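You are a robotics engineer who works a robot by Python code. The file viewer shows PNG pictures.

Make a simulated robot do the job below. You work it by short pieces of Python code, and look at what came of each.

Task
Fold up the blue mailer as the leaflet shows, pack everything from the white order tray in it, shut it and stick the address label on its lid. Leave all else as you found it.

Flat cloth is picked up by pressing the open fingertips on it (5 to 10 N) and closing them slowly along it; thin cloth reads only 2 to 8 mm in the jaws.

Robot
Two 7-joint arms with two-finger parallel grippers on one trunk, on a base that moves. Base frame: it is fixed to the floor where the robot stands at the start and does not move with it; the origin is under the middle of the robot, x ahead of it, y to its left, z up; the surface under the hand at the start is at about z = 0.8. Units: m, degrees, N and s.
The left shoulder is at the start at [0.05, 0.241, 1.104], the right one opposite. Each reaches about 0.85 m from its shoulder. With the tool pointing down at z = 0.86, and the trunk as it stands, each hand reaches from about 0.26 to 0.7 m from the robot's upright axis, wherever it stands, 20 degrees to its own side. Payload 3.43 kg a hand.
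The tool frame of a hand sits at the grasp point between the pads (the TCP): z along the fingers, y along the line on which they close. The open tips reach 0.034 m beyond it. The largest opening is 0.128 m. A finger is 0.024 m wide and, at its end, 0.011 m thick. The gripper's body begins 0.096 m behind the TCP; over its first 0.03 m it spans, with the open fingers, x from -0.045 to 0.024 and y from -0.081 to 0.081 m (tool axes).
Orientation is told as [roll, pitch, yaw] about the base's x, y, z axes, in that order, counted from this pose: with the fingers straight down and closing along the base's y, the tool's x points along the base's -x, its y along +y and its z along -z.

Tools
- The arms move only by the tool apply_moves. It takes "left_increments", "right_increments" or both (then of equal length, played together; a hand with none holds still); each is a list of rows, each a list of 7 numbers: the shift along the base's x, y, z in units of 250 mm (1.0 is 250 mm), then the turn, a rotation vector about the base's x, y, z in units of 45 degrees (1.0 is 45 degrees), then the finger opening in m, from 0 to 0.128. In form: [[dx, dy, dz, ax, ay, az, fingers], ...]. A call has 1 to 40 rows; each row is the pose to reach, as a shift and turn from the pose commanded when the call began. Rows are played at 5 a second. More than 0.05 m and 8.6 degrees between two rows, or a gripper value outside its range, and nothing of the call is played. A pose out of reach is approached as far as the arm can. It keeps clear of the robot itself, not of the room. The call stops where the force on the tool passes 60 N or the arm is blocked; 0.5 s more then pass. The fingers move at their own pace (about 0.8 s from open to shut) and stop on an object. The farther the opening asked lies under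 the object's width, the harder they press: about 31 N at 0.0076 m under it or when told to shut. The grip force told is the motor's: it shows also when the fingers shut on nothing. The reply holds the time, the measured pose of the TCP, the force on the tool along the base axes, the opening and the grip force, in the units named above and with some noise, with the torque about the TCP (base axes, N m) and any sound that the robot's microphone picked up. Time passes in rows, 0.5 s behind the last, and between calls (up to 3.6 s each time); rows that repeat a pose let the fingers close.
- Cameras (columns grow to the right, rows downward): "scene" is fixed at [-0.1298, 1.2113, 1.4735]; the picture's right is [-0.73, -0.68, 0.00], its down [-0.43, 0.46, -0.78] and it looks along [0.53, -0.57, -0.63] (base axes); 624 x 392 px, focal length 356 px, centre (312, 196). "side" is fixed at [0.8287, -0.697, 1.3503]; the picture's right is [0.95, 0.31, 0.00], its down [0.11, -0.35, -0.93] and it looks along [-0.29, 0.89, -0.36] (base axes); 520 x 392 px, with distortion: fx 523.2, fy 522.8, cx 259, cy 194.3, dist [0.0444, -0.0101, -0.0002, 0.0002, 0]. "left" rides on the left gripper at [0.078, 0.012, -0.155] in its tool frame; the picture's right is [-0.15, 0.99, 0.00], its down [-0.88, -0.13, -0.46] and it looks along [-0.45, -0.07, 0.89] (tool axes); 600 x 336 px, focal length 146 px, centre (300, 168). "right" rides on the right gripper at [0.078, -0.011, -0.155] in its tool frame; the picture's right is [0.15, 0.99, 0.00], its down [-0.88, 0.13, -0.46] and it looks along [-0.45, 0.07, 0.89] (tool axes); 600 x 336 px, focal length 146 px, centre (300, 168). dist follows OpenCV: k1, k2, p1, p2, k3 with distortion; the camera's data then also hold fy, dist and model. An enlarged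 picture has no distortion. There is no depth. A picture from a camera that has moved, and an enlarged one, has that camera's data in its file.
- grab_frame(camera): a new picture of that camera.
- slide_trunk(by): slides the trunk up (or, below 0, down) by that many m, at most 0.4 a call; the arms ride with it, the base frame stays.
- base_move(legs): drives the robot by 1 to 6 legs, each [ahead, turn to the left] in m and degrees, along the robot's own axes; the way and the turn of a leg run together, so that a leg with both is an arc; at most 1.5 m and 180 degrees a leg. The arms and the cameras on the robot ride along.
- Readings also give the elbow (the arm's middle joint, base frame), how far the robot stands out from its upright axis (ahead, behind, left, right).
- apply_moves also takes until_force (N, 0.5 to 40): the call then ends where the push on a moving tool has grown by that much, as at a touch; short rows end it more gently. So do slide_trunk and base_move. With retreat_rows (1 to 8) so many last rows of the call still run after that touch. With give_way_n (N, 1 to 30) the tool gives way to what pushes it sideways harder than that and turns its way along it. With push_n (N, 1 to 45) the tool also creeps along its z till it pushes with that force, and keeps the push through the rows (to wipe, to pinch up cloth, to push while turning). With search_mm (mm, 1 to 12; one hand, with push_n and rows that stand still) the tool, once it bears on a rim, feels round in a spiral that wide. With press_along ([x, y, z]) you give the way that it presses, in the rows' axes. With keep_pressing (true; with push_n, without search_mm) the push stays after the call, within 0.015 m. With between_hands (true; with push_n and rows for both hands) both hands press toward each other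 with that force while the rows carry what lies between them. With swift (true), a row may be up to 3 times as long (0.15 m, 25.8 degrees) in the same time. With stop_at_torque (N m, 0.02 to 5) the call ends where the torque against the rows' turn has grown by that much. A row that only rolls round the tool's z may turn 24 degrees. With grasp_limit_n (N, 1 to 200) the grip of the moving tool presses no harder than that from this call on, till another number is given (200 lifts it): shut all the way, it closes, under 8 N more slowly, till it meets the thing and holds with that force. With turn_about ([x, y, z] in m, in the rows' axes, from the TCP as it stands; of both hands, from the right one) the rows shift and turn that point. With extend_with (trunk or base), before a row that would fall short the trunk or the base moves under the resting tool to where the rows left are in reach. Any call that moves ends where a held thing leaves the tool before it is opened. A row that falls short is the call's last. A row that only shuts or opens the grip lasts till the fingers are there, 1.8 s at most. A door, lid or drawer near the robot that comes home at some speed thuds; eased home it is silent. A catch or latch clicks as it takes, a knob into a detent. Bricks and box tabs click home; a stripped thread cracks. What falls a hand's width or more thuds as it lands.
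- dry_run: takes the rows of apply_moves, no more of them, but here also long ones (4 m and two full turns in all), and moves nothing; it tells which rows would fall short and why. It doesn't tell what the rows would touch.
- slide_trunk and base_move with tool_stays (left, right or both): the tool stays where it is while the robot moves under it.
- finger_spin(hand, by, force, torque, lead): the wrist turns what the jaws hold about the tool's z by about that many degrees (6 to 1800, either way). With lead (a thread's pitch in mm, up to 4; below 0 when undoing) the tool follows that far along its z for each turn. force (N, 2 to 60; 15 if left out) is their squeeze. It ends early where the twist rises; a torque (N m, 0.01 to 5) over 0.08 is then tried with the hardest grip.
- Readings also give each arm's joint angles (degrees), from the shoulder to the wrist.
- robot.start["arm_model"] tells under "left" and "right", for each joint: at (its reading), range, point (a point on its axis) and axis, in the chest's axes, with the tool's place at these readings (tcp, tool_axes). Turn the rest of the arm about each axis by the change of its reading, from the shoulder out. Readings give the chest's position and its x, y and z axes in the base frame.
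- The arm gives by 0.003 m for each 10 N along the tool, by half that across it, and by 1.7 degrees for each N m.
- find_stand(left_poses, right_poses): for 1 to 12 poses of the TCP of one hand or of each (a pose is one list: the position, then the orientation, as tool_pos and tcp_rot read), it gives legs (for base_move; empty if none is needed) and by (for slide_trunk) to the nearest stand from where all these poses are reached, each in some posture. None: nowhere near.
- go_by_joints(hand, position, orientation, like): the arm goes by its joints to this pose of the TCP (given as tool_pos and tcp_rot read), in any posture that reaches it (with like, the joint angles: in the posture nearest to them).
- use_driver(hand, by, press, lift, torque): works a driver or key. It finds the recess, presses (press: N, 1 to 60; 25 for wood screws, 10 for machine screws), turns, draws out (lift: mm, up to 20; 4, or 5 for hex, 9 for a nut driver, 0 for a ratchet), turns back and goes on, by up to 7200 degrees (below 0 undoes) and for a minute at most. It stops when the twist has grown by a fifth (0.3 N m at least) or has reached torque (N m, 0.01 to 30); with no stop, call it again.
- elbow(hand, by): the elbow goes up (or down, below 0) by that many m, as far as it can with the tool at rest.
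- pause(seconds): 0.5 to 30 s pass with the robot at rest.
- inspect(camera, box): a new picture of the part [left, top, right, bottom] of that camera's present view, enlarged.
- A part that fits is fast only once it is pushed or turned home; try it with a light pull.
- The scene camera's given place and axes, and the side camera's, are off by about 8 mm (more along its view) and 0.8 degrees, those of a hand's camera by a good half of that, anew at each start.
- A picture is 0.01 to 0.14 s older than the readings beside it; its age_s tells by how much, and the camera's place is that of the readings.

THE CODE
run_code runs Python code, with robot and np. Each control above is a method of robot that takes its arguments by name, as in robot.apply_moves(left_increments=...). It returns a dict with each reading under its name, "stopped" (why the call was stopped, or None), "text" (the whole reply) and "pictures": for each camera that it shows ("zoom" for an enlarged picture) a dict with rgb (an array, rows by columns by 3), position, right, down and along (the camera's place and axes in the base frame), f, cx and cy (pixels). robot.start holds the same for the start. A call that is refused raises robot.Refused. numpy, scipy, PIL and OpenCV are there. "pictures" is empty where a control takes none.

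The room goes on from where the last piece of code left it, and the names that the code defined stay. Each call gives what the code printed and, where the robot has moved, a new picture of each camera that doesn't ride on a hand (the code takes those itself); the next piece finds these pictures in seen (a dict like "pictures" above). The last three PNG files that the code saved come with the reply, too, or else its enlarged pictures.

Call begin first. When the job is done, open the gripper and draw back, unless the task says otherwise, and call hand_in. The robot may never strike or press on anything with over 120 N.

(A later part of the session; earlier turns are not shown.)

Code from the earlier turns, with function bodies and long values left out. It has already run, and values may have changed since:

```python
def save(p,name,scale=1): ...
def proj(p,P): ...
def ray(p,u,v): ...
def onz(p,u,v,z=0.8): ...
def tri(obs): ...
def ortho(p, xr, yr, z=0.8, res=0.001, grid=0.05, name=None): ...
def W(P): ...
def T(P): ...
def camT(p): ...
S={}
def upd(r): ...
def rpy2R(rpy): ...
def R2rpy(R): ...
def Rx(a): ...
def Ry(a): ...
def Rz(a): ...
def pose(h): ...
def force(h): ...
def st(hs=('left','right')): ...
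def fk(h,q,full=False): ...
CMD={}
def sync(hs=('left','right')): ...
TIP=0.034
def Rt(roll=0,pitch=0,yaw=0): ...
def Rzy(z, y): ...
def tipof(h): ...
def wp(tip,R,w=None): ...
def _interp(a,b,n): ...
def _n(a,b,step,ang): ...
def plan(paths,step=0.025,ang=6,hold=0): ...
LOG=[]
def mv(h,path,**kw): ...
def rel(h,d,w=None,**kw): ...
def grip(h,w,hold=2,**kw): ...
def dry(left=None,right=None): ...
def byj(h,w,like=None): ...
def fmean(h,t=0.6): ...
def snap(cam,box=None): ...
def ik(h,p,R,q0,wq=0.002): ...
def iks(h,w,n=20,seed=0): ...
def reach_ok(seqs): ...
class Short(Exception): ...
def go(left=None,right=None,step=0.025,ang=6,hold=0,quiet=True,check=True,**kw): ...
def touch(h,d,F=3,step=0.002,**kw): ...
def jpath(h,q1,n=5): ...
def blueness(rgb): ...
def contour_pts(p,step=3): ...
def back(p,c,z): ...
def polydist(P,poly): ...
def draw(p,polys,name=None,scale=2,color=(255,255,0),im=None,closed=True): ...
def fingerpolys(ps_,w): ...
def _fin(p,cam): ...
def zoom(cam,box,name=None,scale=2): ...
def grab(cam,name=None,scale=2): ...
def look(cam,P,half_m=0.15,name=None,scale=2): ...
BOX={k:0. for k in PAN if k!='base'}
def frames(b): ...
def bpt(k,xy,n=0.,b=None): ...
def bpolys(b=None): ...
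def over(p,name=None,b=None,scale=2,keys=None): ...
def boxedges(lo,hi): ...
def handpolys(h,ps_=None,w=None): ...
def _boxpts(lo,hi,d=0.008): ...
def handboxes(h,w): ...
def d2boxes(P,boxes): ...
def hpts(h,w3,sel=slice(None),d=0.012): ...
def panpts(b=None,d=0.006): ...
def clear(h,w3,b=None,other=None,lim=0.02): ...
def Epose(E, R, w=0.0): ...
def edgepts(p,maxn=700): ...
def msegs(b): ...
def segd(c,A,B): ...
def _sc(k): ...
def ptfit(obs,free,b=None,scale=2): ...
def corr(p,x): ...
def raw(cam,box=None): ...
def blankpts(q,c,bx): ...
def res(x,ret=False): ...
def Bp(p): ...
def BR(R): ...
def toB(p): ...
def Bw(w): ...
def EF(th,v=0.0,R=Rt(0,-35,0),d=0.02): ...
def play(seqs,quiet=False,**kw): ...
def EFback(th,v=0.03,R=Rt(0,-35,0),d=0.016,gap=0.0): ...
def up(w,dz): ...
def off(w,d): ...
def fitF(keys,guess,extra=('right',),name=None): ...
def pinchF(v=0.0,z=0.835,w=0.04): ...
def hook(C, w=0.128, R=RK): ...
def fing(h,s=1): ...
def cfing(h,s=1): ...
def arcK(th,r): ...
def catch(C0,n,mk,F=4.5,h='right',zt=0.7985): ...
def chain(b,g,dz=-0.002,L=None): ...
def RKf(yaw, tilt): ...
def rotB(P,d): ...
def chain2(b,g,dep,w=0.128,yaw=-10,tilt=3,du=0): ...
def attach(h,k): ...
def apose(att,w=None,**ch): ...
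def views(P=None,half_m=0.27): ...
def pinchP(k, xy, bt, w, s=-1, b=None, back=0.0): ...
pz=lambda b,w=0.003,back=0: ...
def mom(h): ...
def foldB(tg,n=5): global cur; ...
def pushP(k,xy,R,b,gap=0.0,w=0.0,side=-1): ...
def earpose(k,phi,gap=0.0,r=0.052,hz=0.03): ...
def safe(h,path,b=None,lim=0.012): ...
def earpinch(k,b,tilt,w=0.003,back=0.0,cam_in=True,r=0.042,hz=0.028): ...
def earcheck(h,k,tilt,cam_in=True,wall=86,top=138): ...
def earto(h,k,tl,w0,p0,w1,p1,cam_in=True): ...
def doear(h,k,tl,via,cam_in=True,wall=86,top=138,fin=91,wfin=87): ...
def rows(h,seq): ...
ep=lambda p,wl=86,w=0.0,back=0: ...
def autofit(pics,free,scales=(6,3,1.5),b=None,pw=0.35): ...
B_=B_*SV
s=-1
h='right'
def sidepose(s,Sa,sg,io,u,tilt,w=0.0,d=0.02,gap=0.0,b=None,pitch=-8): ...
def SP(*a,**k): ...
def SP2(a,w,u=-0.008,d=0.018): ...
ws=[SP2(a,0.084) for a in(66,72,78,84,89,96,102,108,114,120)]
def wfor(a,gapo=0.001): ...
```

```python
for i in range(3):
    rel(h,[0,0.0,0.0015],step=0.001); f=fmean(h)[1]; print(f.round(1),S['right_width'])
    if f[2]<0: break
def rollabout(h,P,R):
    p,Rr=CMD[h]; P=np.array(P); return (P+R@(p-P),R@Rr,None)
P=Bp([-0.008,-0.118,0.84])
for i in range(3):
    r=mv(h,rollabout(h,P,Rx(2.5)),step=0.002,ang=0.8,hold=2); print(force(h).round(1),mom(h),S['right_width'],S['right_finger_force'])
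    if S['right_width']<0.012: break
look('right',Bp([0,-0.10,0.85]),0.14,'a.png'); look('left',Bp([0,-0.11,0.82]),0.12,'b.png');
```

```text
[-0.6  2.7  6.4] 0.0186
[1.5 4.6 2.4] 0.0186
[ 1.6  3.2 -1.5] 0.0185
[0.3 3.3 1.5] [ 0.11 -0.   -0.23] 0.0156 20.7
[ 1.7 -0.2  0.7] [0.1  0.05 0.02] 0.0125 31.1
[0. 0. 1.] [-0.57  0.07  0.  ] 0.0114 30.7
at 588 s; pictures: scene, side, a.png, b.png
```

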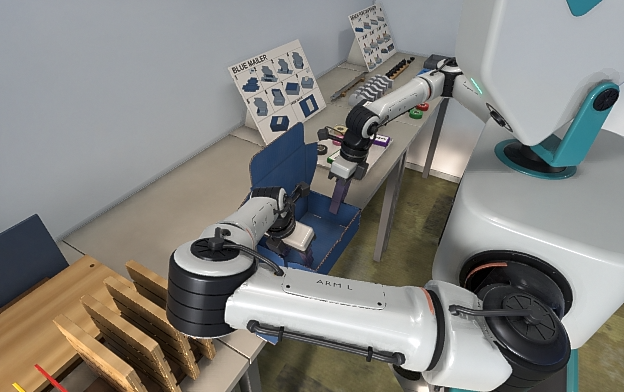

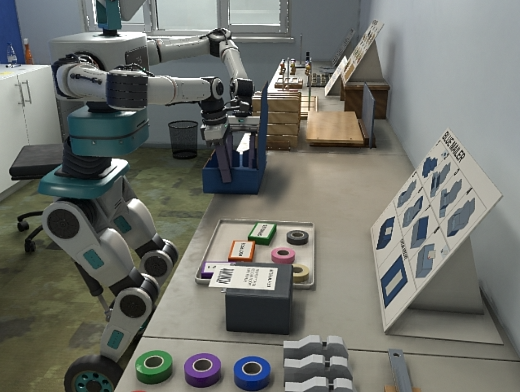

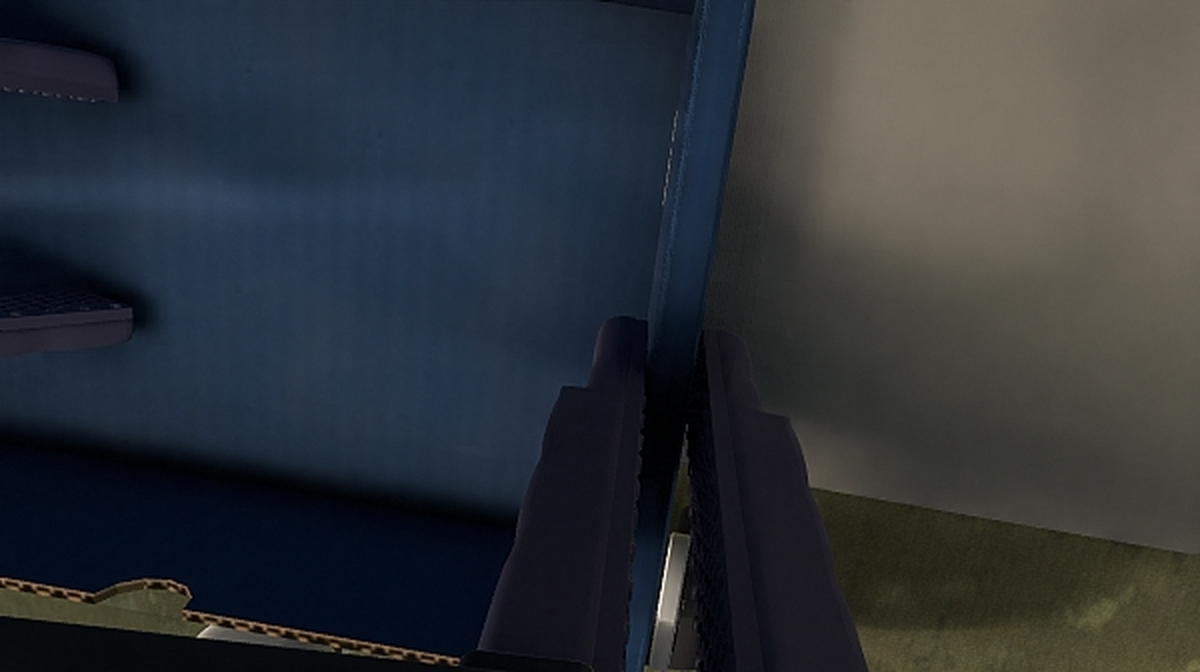

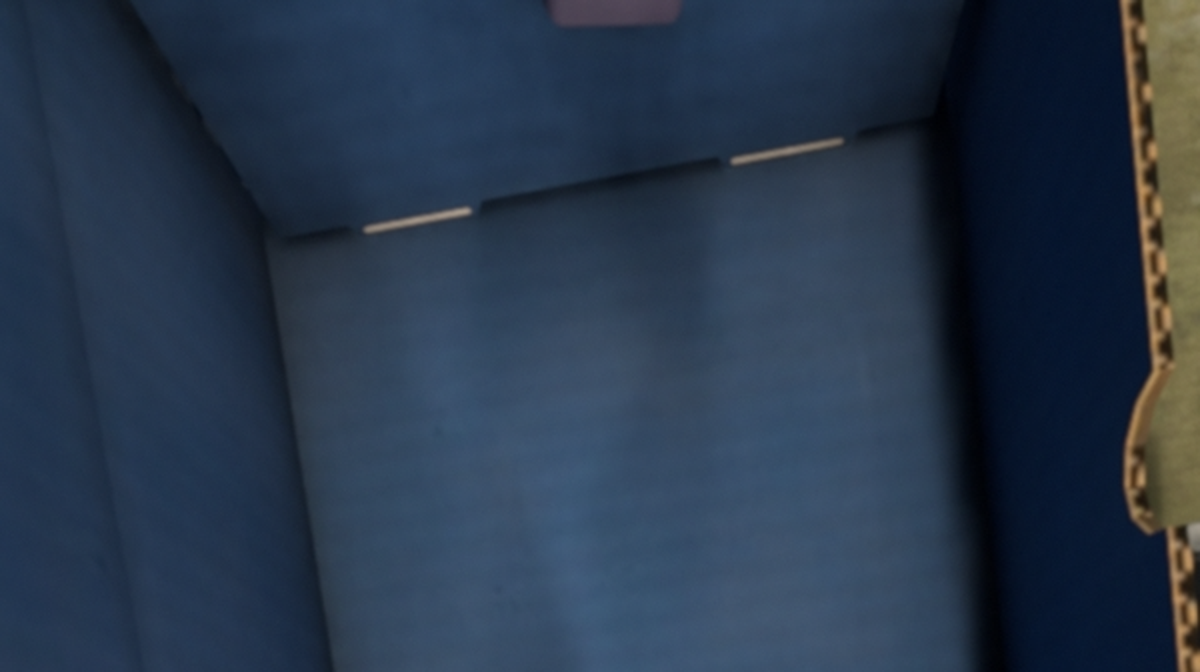

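```python
P=Bp([-0.008,-0.117,0.86])
for i in range(3):
    r=mv(h,rollabout(h,P,Rx(-2.5)),step=0.002,ang=0.8,hold=2); print(force(h).round(1),mom(h),S['right_width'],S['right_finger_force'])
look('right',Bp([0,-0.10,0.85]),0.14,'a.png'); look('left',Bp([0,-0.11,0.82]),0.12,'b.png'); st(['right']); print(toB(pose(h)[0]))
```

```text
[-1.  -0.4  3.4] [ 0.05 -0.01  0.03] 0.0115 30.9
[2.3 1.8 0. ] [-0.2  -0.07 -0.02] 0.0095 31.2
[0.1 1.2 2.3] [ 0.09 -0.24 -0.06] 0.0085 18.2
right tcp [-0.0806 -0.1606  0.8743] tip [-0.0756 -0.1606  0.8407] rpy [ 1.000e-01  8.400e+00 -1.798e+02] F [0.1 1.2 2.3] M [ 0.09 -0.24 -0.06] w 0.0085 g 18.2 q [98, 43, -104, 116, -97, 78, 74]
[-0.01140247 -0.11849681  0.8743    ]
at 592 s; pictures: scene, side, a.png, b.png
```

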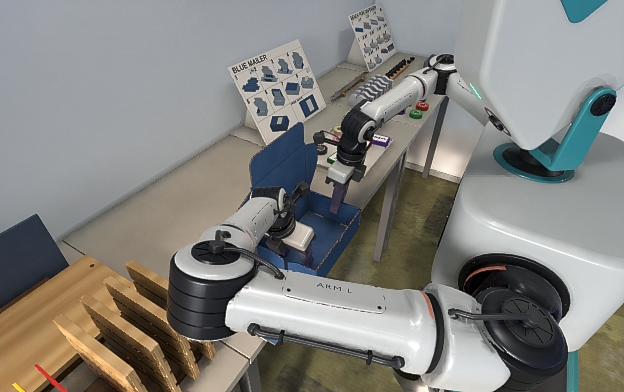

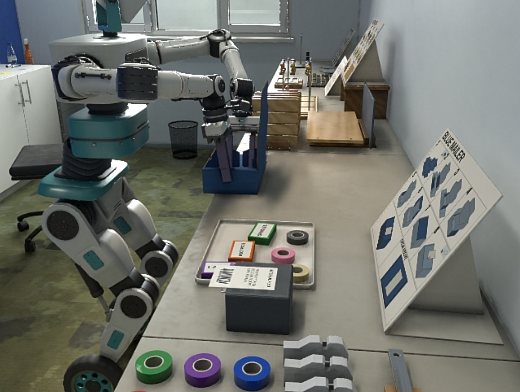

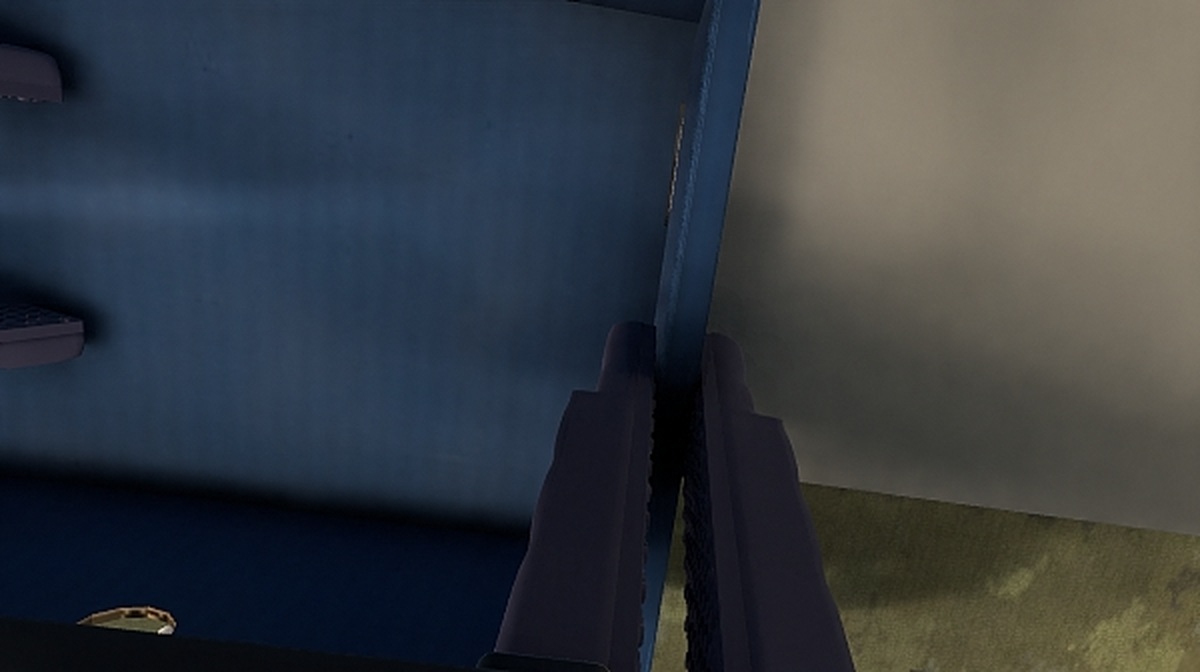

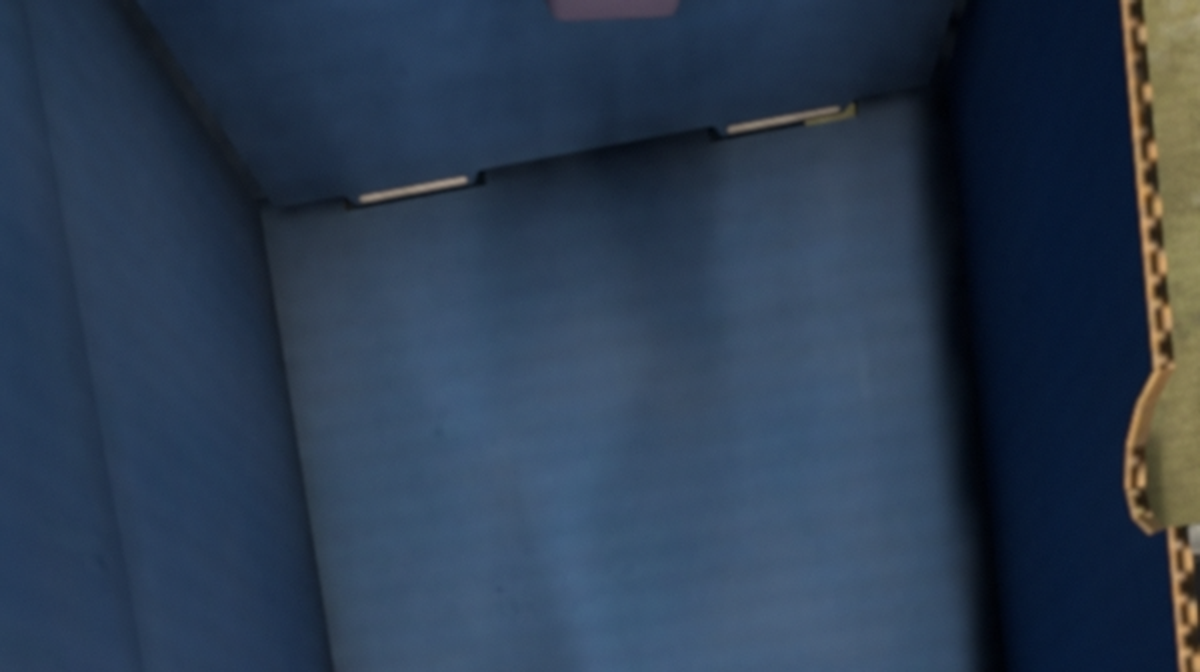

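```python
r=grip(h,0.0082,hold=4); print(force(h).round(1),S['right_width'],S['right_finger_force']); print(r['text'][-400:])
look('left',Bp([0,-0.11,0.82]),0.12,'b.png');
```

```text
[-1.8  0.3  0.4] 0.0087 16.0
 -103.8, 116.4, -97.0, 77.4, 73.8]
right_elbow: [0.2212, 0.33, 1.1611]
right joints allow a turn about the tool's z of: [100.0, -240.0]
trunk travel left (down, up): [-0.304, 0.097]
robot x, y, heading: [-0.1529, 0.6991, 12.2]
stands out: [0.512, 0.28, 0.431, 0.504]
chest position: [-0.1529, 0.6988, 1.1333]
chest axes: [[0.9774, 0.2113, 0.0016], [-0.2113, 0.9774, -0.0002], [-0.0016, -0.0002, 1.0]]
at 594 s; pictures: scene, side, b.png
```

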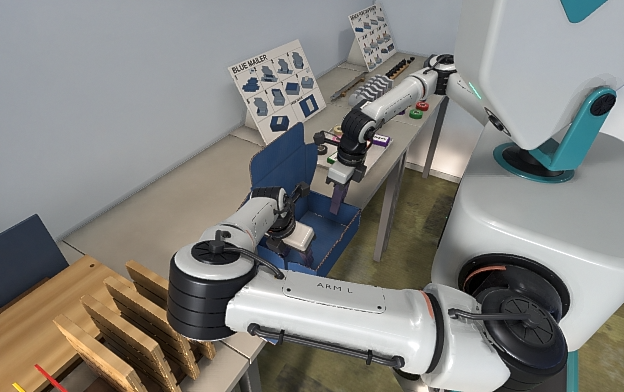

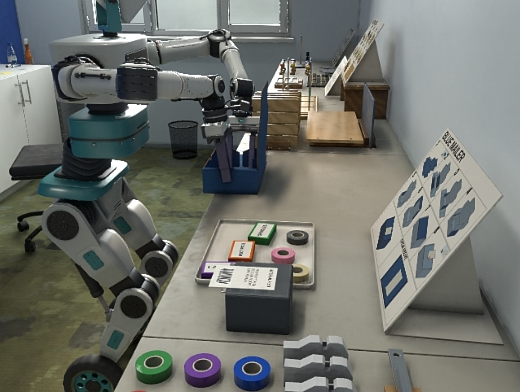

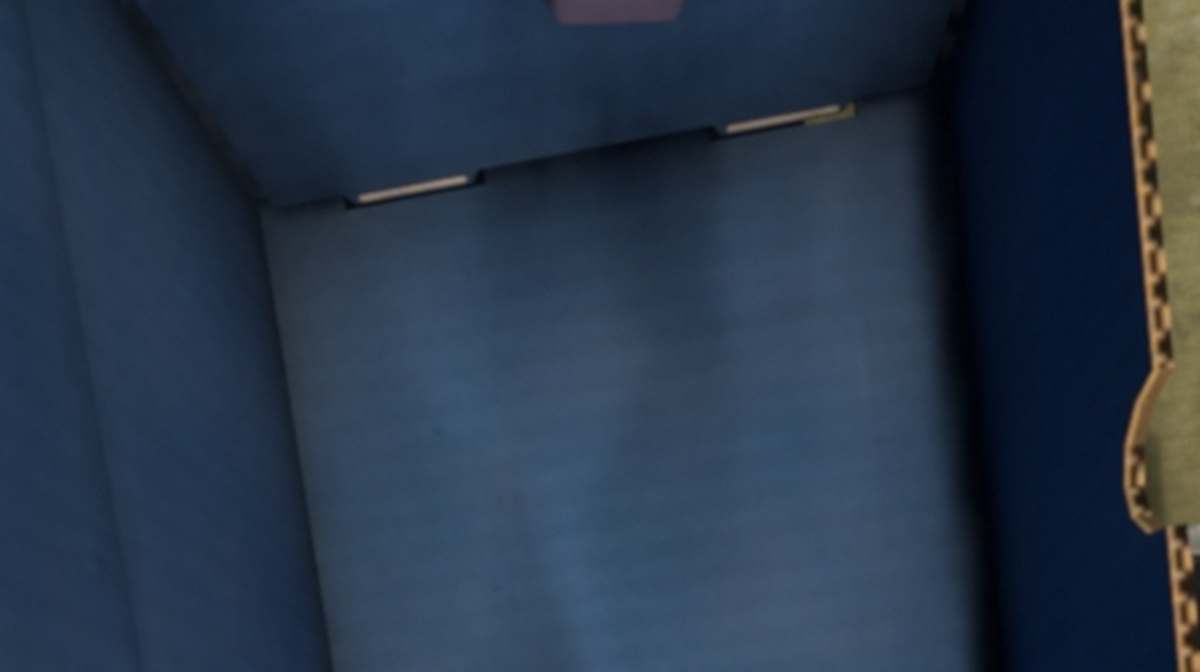

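```python
r=grip(h,0.0135,hold=4); print(force(h).round(1),S['right_width'],S['right_finger_force'])
look('left',Bp([0,-0.11,0.82]),0.07,'a.png')
r=grip(h,0.022,hold=4); print(force(h).round(1),S['right_width'],S['right_finger_force'])
look('left',Bp([0,-0.11,0.82]),0.07,'b.png');look('right',Bp([0,-0.10,0.85]),0.14,'c.png');
print([l for t in LOG for l in t.split('\n') if 'sound' in l or 'click' in l or 'hear' in l])
```

```text
[ 0.  -0.3  0.1] 0.0137 0.1
[-0.2  0.1  0.5] 0.0217 0.1
[]
at 597 s; pictures: scene, side, a.png, b.png, c.png
```

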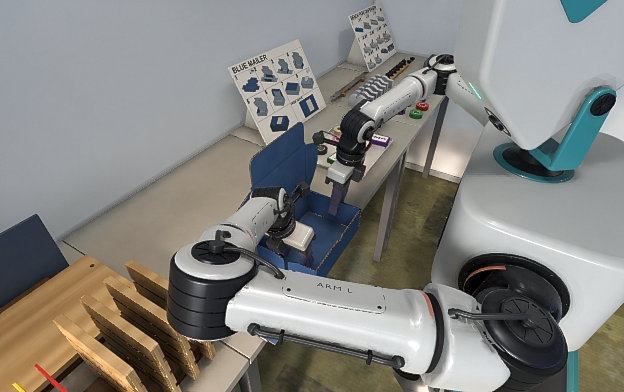

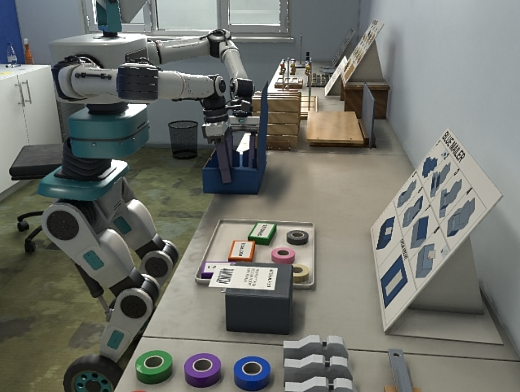

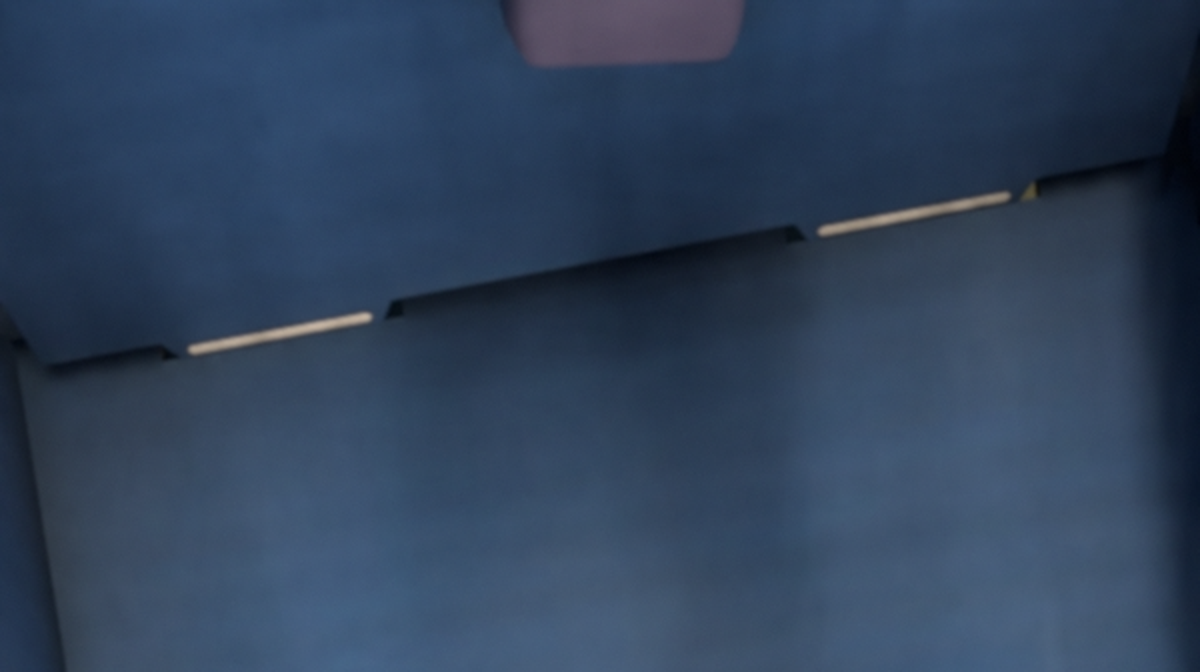

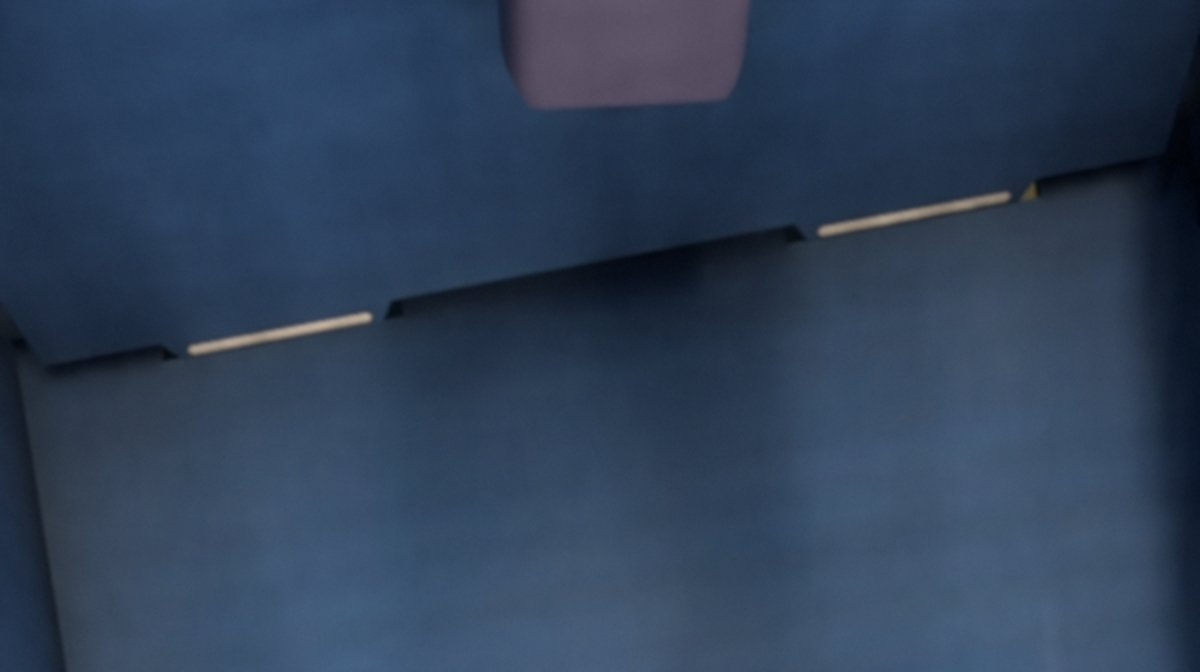

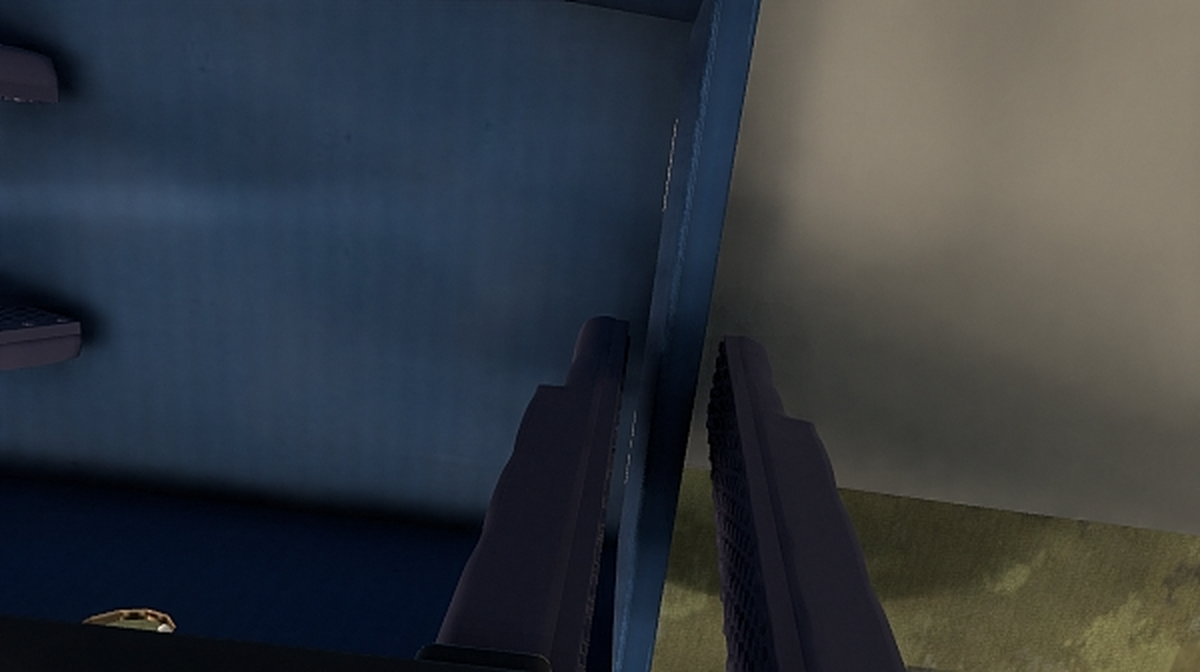

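```python
p,R=CMD[h]; go(right=(p-0.05*R[:,2],R,None),step=0.012)
Rv=BR(Ry(-5)@Rt(0,0,180))
go(right=wp(Bp([-0.005,-0.1165,0.890]),Rv,0.0),hold=2)
pz_=look('side',Bp([0,-0.117,0.86]),0.12,'a.png')
for z in(0.880,0.877,0.875,0.873,0.871):
    r=go(right=wp(Bp([-0.005,-0.1165,z]),Rv,0.0),step=0.002); t,f=fmean(h); print(z,t.round(4),f.round(1))
    if f[2]>12: break
look('left',Bp([0,-0.11,0.82]),0.07,'b.png')
print([l for t in LOG for l in t.split('\n') if 'sound' in l or 'click' in l or 'hear' in l])
```

```text
0.88 [-0.0719 -0.1586  0.8827] [-0.1 -0.1  0.6]
0.877 [-0.0721 -0.1572  0.8795] [-0.8 -0.7  0.4]
0.875 [-0.0717 -0.1577  0.878 ] [1.1 0.3 2.3]
0.873 [-0.0718 -0.1576  0.8776] [-0.5  0.   8.1]
0.871 [-0.0717 -0.1575  0.8775] [-1.2 -0.8 11.5]
[]
at 605 s; pictures: scene, side, a.png, b.png
```

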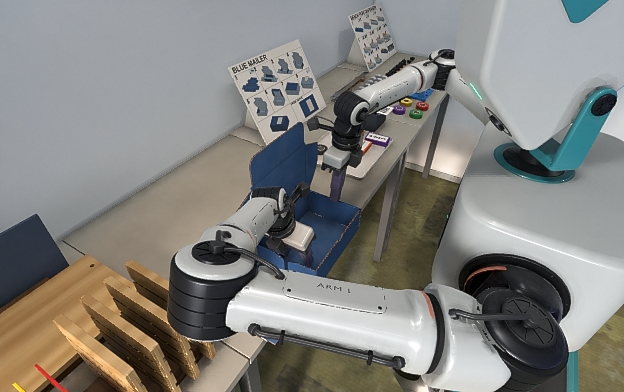

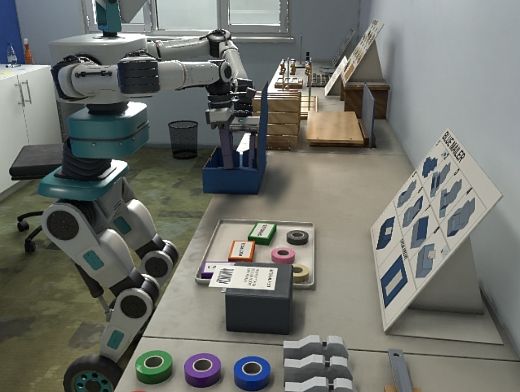

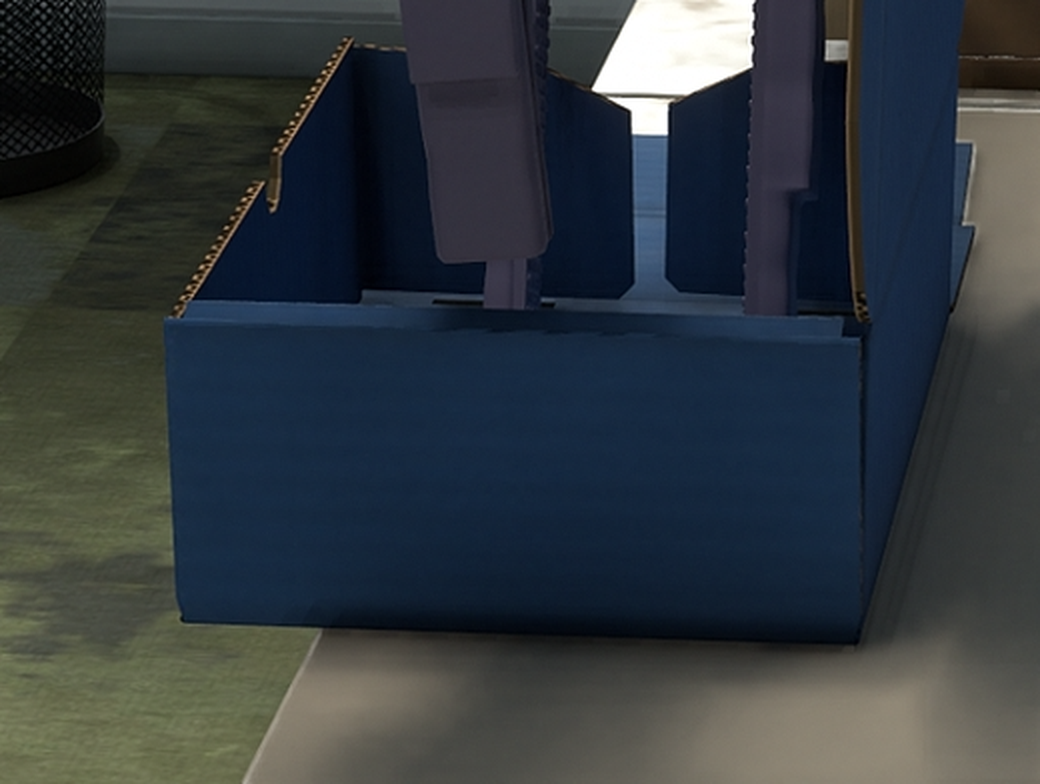

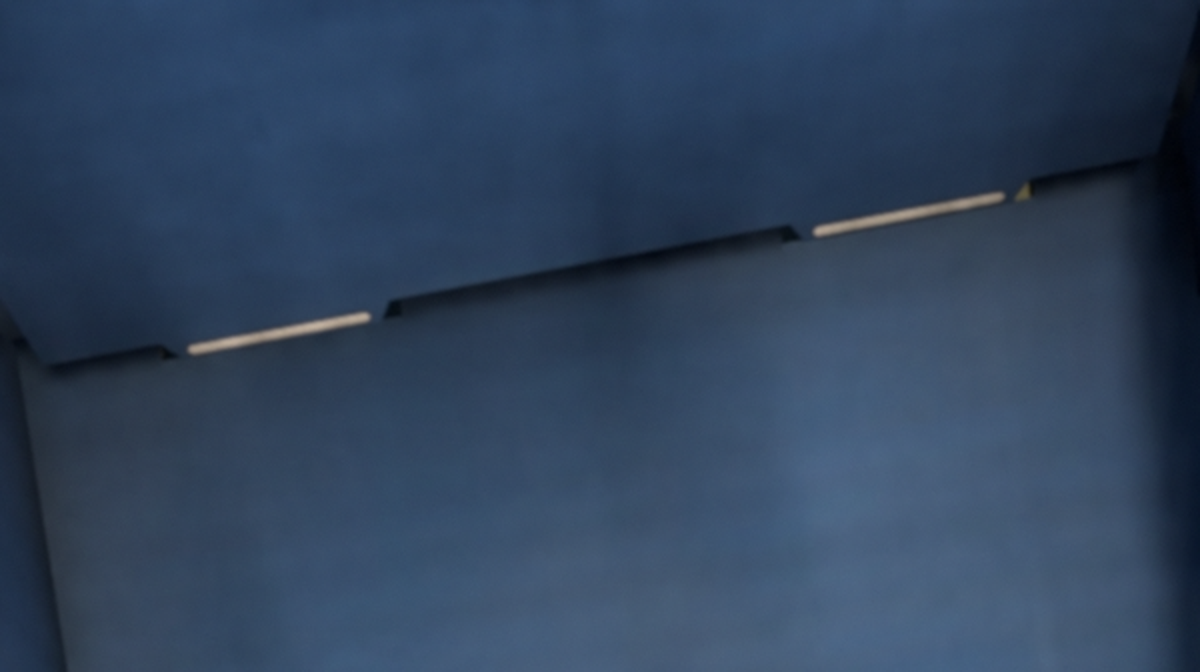

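```python
STD=('clock','left_','right_','trunk travel','robot x','stands out','chest ','right joints allow','left joints allow')
_keys=set(S.keys())
def upd(r):
    for k,v in r.items():
        if k not in('pictures','text'):
            if k not in _keys and not k.endswith('z of'): print('  ** reading',k,':',v)
            else: S[k]=v
    return r
print([k for k in S if not k.startswith(STD)], {k:S[k] for k in S if 'sound' in k or 'hear' in k or 'mic' in k})
rel(h,[0,0,0.012],step=0.004)
Rv=BR(Ry(-8)@Rt(0,0,180))
go(right=wp(Bp([-0.002,-0.1165,0.890]),Rv,0.026),hold=2)
go(right=wp(Bp([0.002,-0.1165,0.812]),Rv,0.026),step=0.01)
r=grip(h,0.0,hold=4); print(force(h).round(1),S['right_width'],S['right_finger_force'])
look('left',Bp([0,-0.11,0.82]),0.07,'a.png')
P=Bp([0.0,-0.1165,0.84])
r=mv(h,rollabout(h,P,Rx(-2.0)),step=0.002,ang=0.8,hold=2); print(force(h).round(1),mom(h),S['right_width'])
r=mv(h,rollabout(h,P,Rx(2.0)),step=0.002,ang=0.8,hold=2)
r=grip(h,0.026,hold=4)
look('left',Bp([0,-0.11,0.82]),0.07,'b.png');
```

```text
['stopped', 'arm_model', 'stopped in row 22 (right hand)', 'stopped in row 17 (right hand)', 'right hand out of reach, approached as far as the arm can', 'stopped in row 12 (right hand)', 'stopped in row 8 (right hand)', 'stopped in row 9 (left hand)', 'stopped in row 13 (right hand)', 'stopped in row 9 (right hand)', 'stopped in row 8 (left hand)'] {}
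[-0.1 -3.2  0.8] 0.0086 31.0
[-0.4 -5.8  0.3] [ 0.76 -0.13  0.07] 0.0086
at 614 s; pictures: scene, side, a.png, b.png
```

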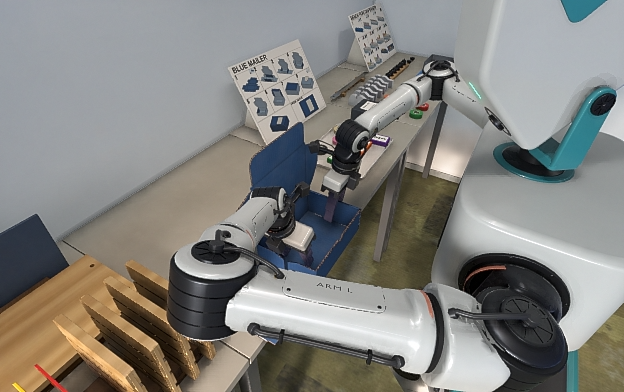

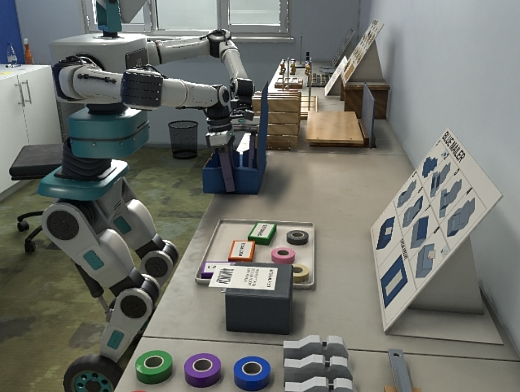

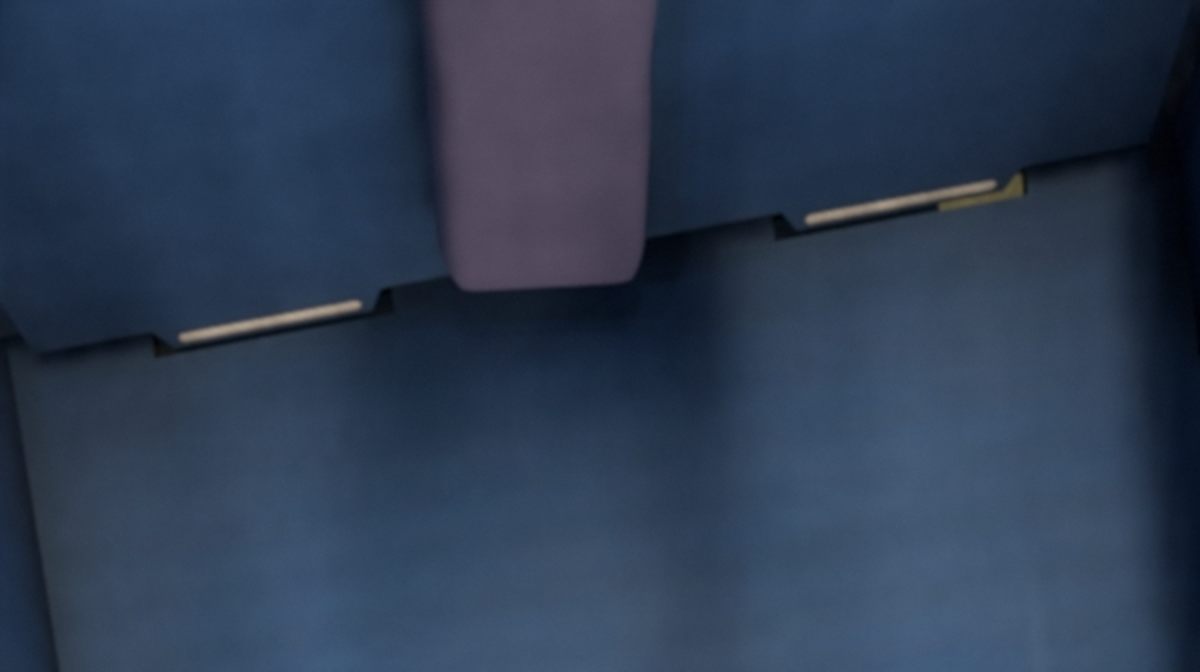

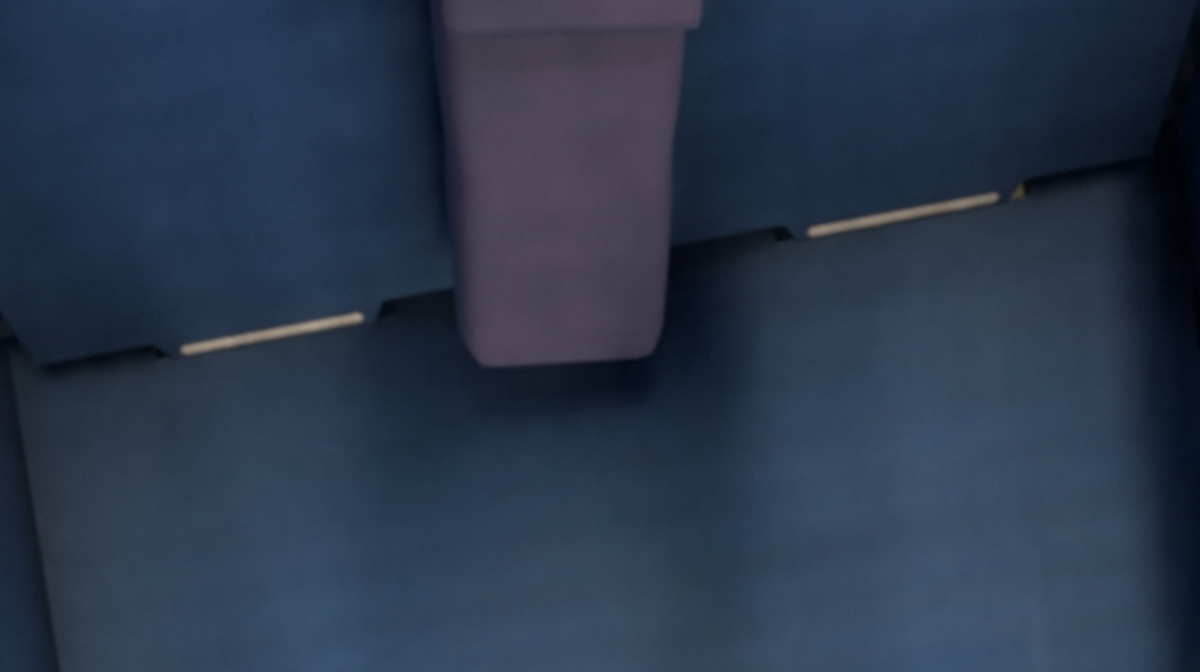

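```python
go(right=wp(Bp([-0.002,-0.1175,0.890]),Rv,0.026),step=0.012)
Rv2=BR(Ry(-3)@Rt(0,0,180))
wq=lambda z,vp=-0.1168: wp(Bp([-0.012,vp-0.02,z]),Rv2,0.04)
print(clear(h,wq(0.872),dict(BOX,SR=90,spR=90,IR=90)))
go(right=wq(0.888),hold=2)
for z in(0.878,0.875,0.872,0.869,0.866):
    r=go(right=wq(z),step=0.0015); t,f=fmean(h); print(z,toB(t).round(4),f.round(1))
    if f[2]>22: break
look('left',Bp([0,-0.11,0.82]),0.07,'a.png'); look('right',Bp([0,-0.115,0.87]),0.05,'b.png');
```

```text
!! right off by 0.0053, 0.7 deg
{'tuck.BODY': 10, 'eFR.f': 5, 'eBR.f': 15, 'SR.f': 2, 'spR.f': 0, 'IR.f': 0}
0.878 [-0.0133 -0.1359  0.8778] [-1.4 -1.6  4.9]
0.875 [-0.0133 -0.1359  0.8775] [-1.3 -1.7 11.3]
0.872 [-0.0134 -0.1358  0.8773] [-1.3 -2.5 17.6]
0.869 [-0.0117 -0.1348  0.8762] [-2.  -2.  18.3]
0.866 [-0.0116 -0.1348  0.8761] [-2.6 -2.4 25.8]
at 624 s; pictures: scene, side, a.png, b.png
```

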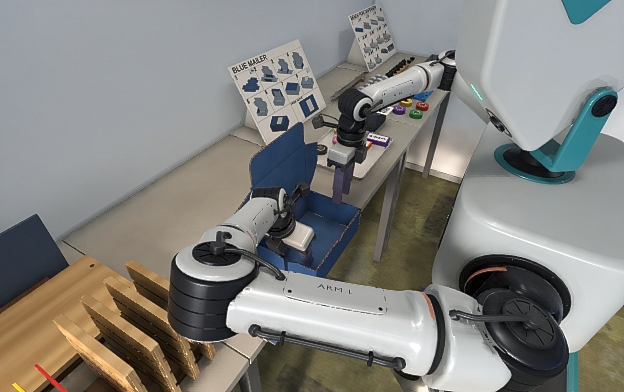

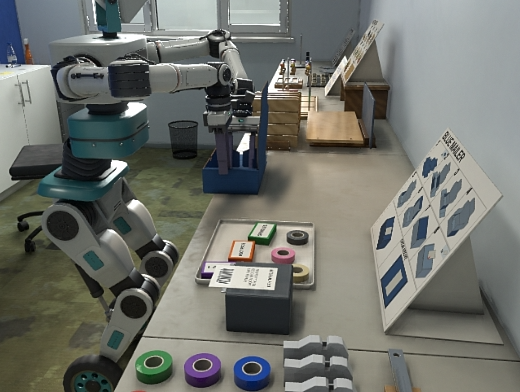

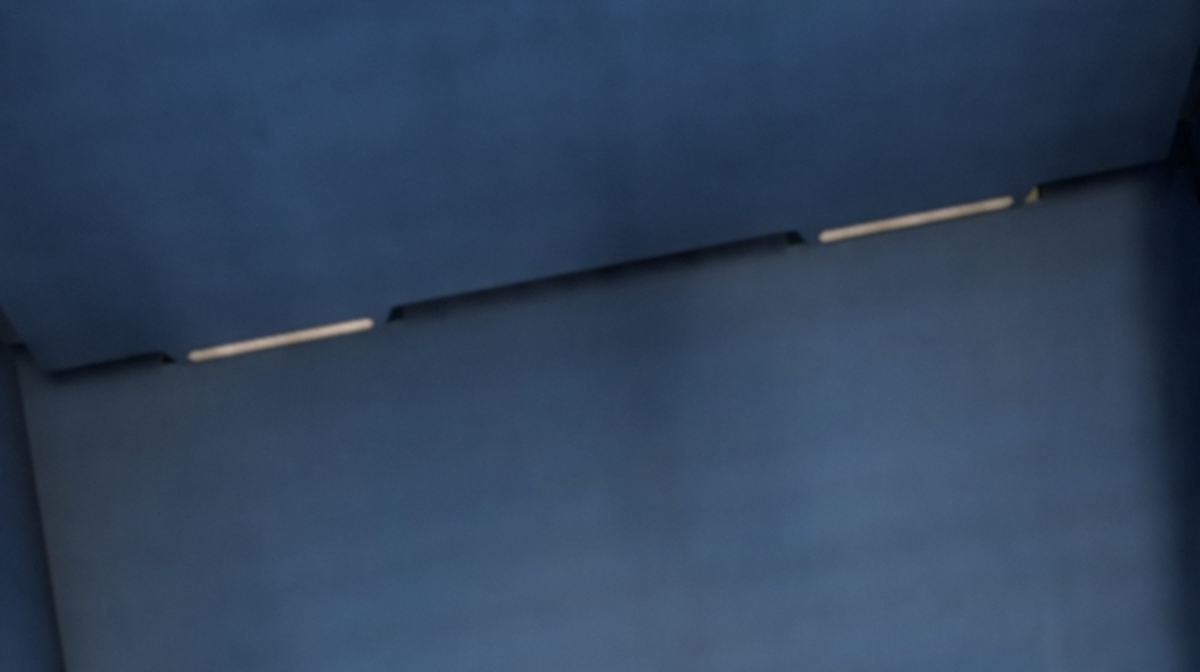

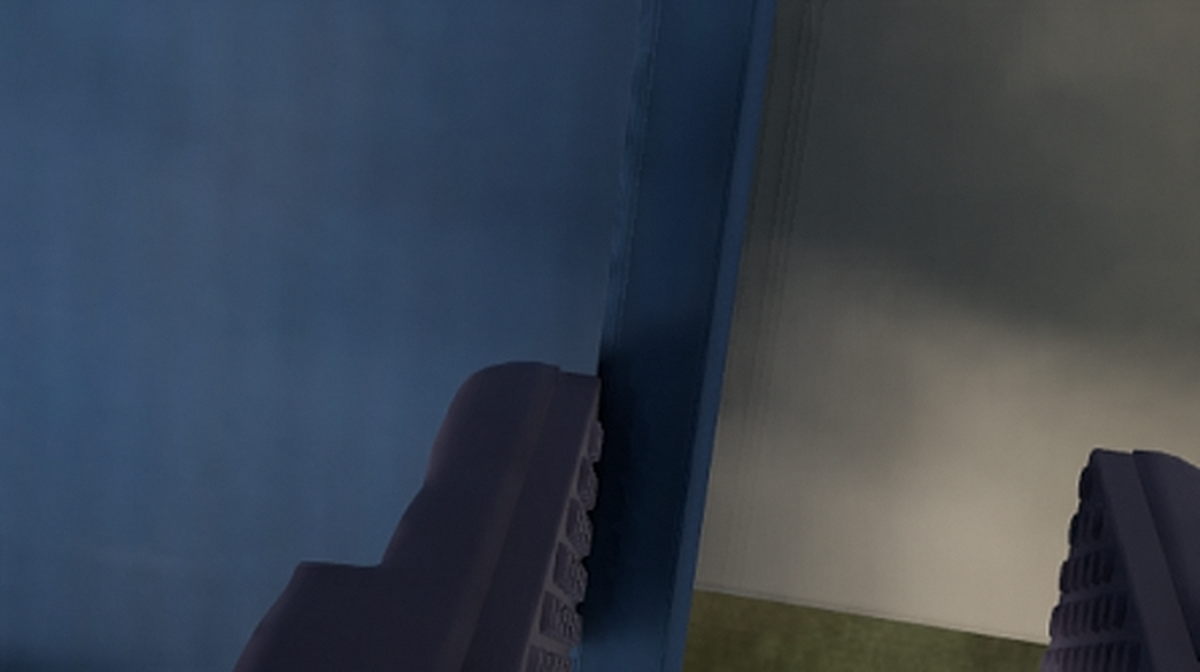

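```python
print(list(S.keys()))
BOX.update(SR=90,spR=92,IR=88,v=BOX['v']-0.001)
go(right=wq(0.89),step=0.004)
wg=lambda w,z=0.835: wp(Bp([-0.005,-0.1165,z]),BR(Ry(-8)@Rt(0,0,180)),w)
go(right=[wg(0.03,0.89),wg(0.03)],step=0.012); grip(h,0.0,hold=3); print(force(h).round(1),S['right_width'])
rel('left',[0,0,0.03],step=0.005); rel('left',[0,0.03,0.11])
go(left=wp([-0.17,0.17,1.02],Rt(0,0,90)))
look('scene',Bp([0,-0.11,0.81]),0.09,'a.png')
BOX.update(v=-0.14,yaw=0.0,u=-0.072)
go(right=wg(0.0),step=0.006,hold=2); grip(h,0.03,hold=2); go(right=wg(0.03,0.90),step=0.012)
V=fitF(['F','B','lid','eFL','eBL'],{},name='b.png'); over(V[1],'c.png');
```

```text
['stopped', 'clock', 'left_tool_pos', 'left_tcp_rot', 'left_force', 'left_wrist_torque', 'left_width', 'left_finger_force', 'left_joint angles', 'left_elbow', 'right_tool_pos', 'right_tcp_rot', 'right_force', 'right_wrist_torque', 'right_width', 'right_finger_force', 'right_joint angles', 'right_elbow', 'trunk travel left (down, up)', 'robot x, y, heading', 'stands out', 'chest position', 'chest axes', 'arm_model', "right joints allow a turn about the tool's z of", 'left_mean force', 'right_mean force', 'stopped in row 22 (right hand)', 'stopped in row 17 (right hand)', 'right hand out of reach, approached as far as the arm can', "left joints allow a turn about the tool's z of", 'stopped in row 12 (right hand)', 'stopped in row 8 (right hand)', 'stopped in row 9 (left hand)', 'stopped in row 13 (right hand)', 'stopped in row 9 (right hand)', 'stopped in row 8 (left hand)']
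[ 0.4 -2.9 -0.5] 0.0086
{'u': -0.0726, 'v': -0.1399, 'yaw': 0.5, 'F': 90.9, 'B': 88.2, 'lid': -0.5, 'eFL': 89.1, 'eBL': 88.8} med mm 1.7
at 642 s; pictures: scene, side, a.png, b.png, c.png
```

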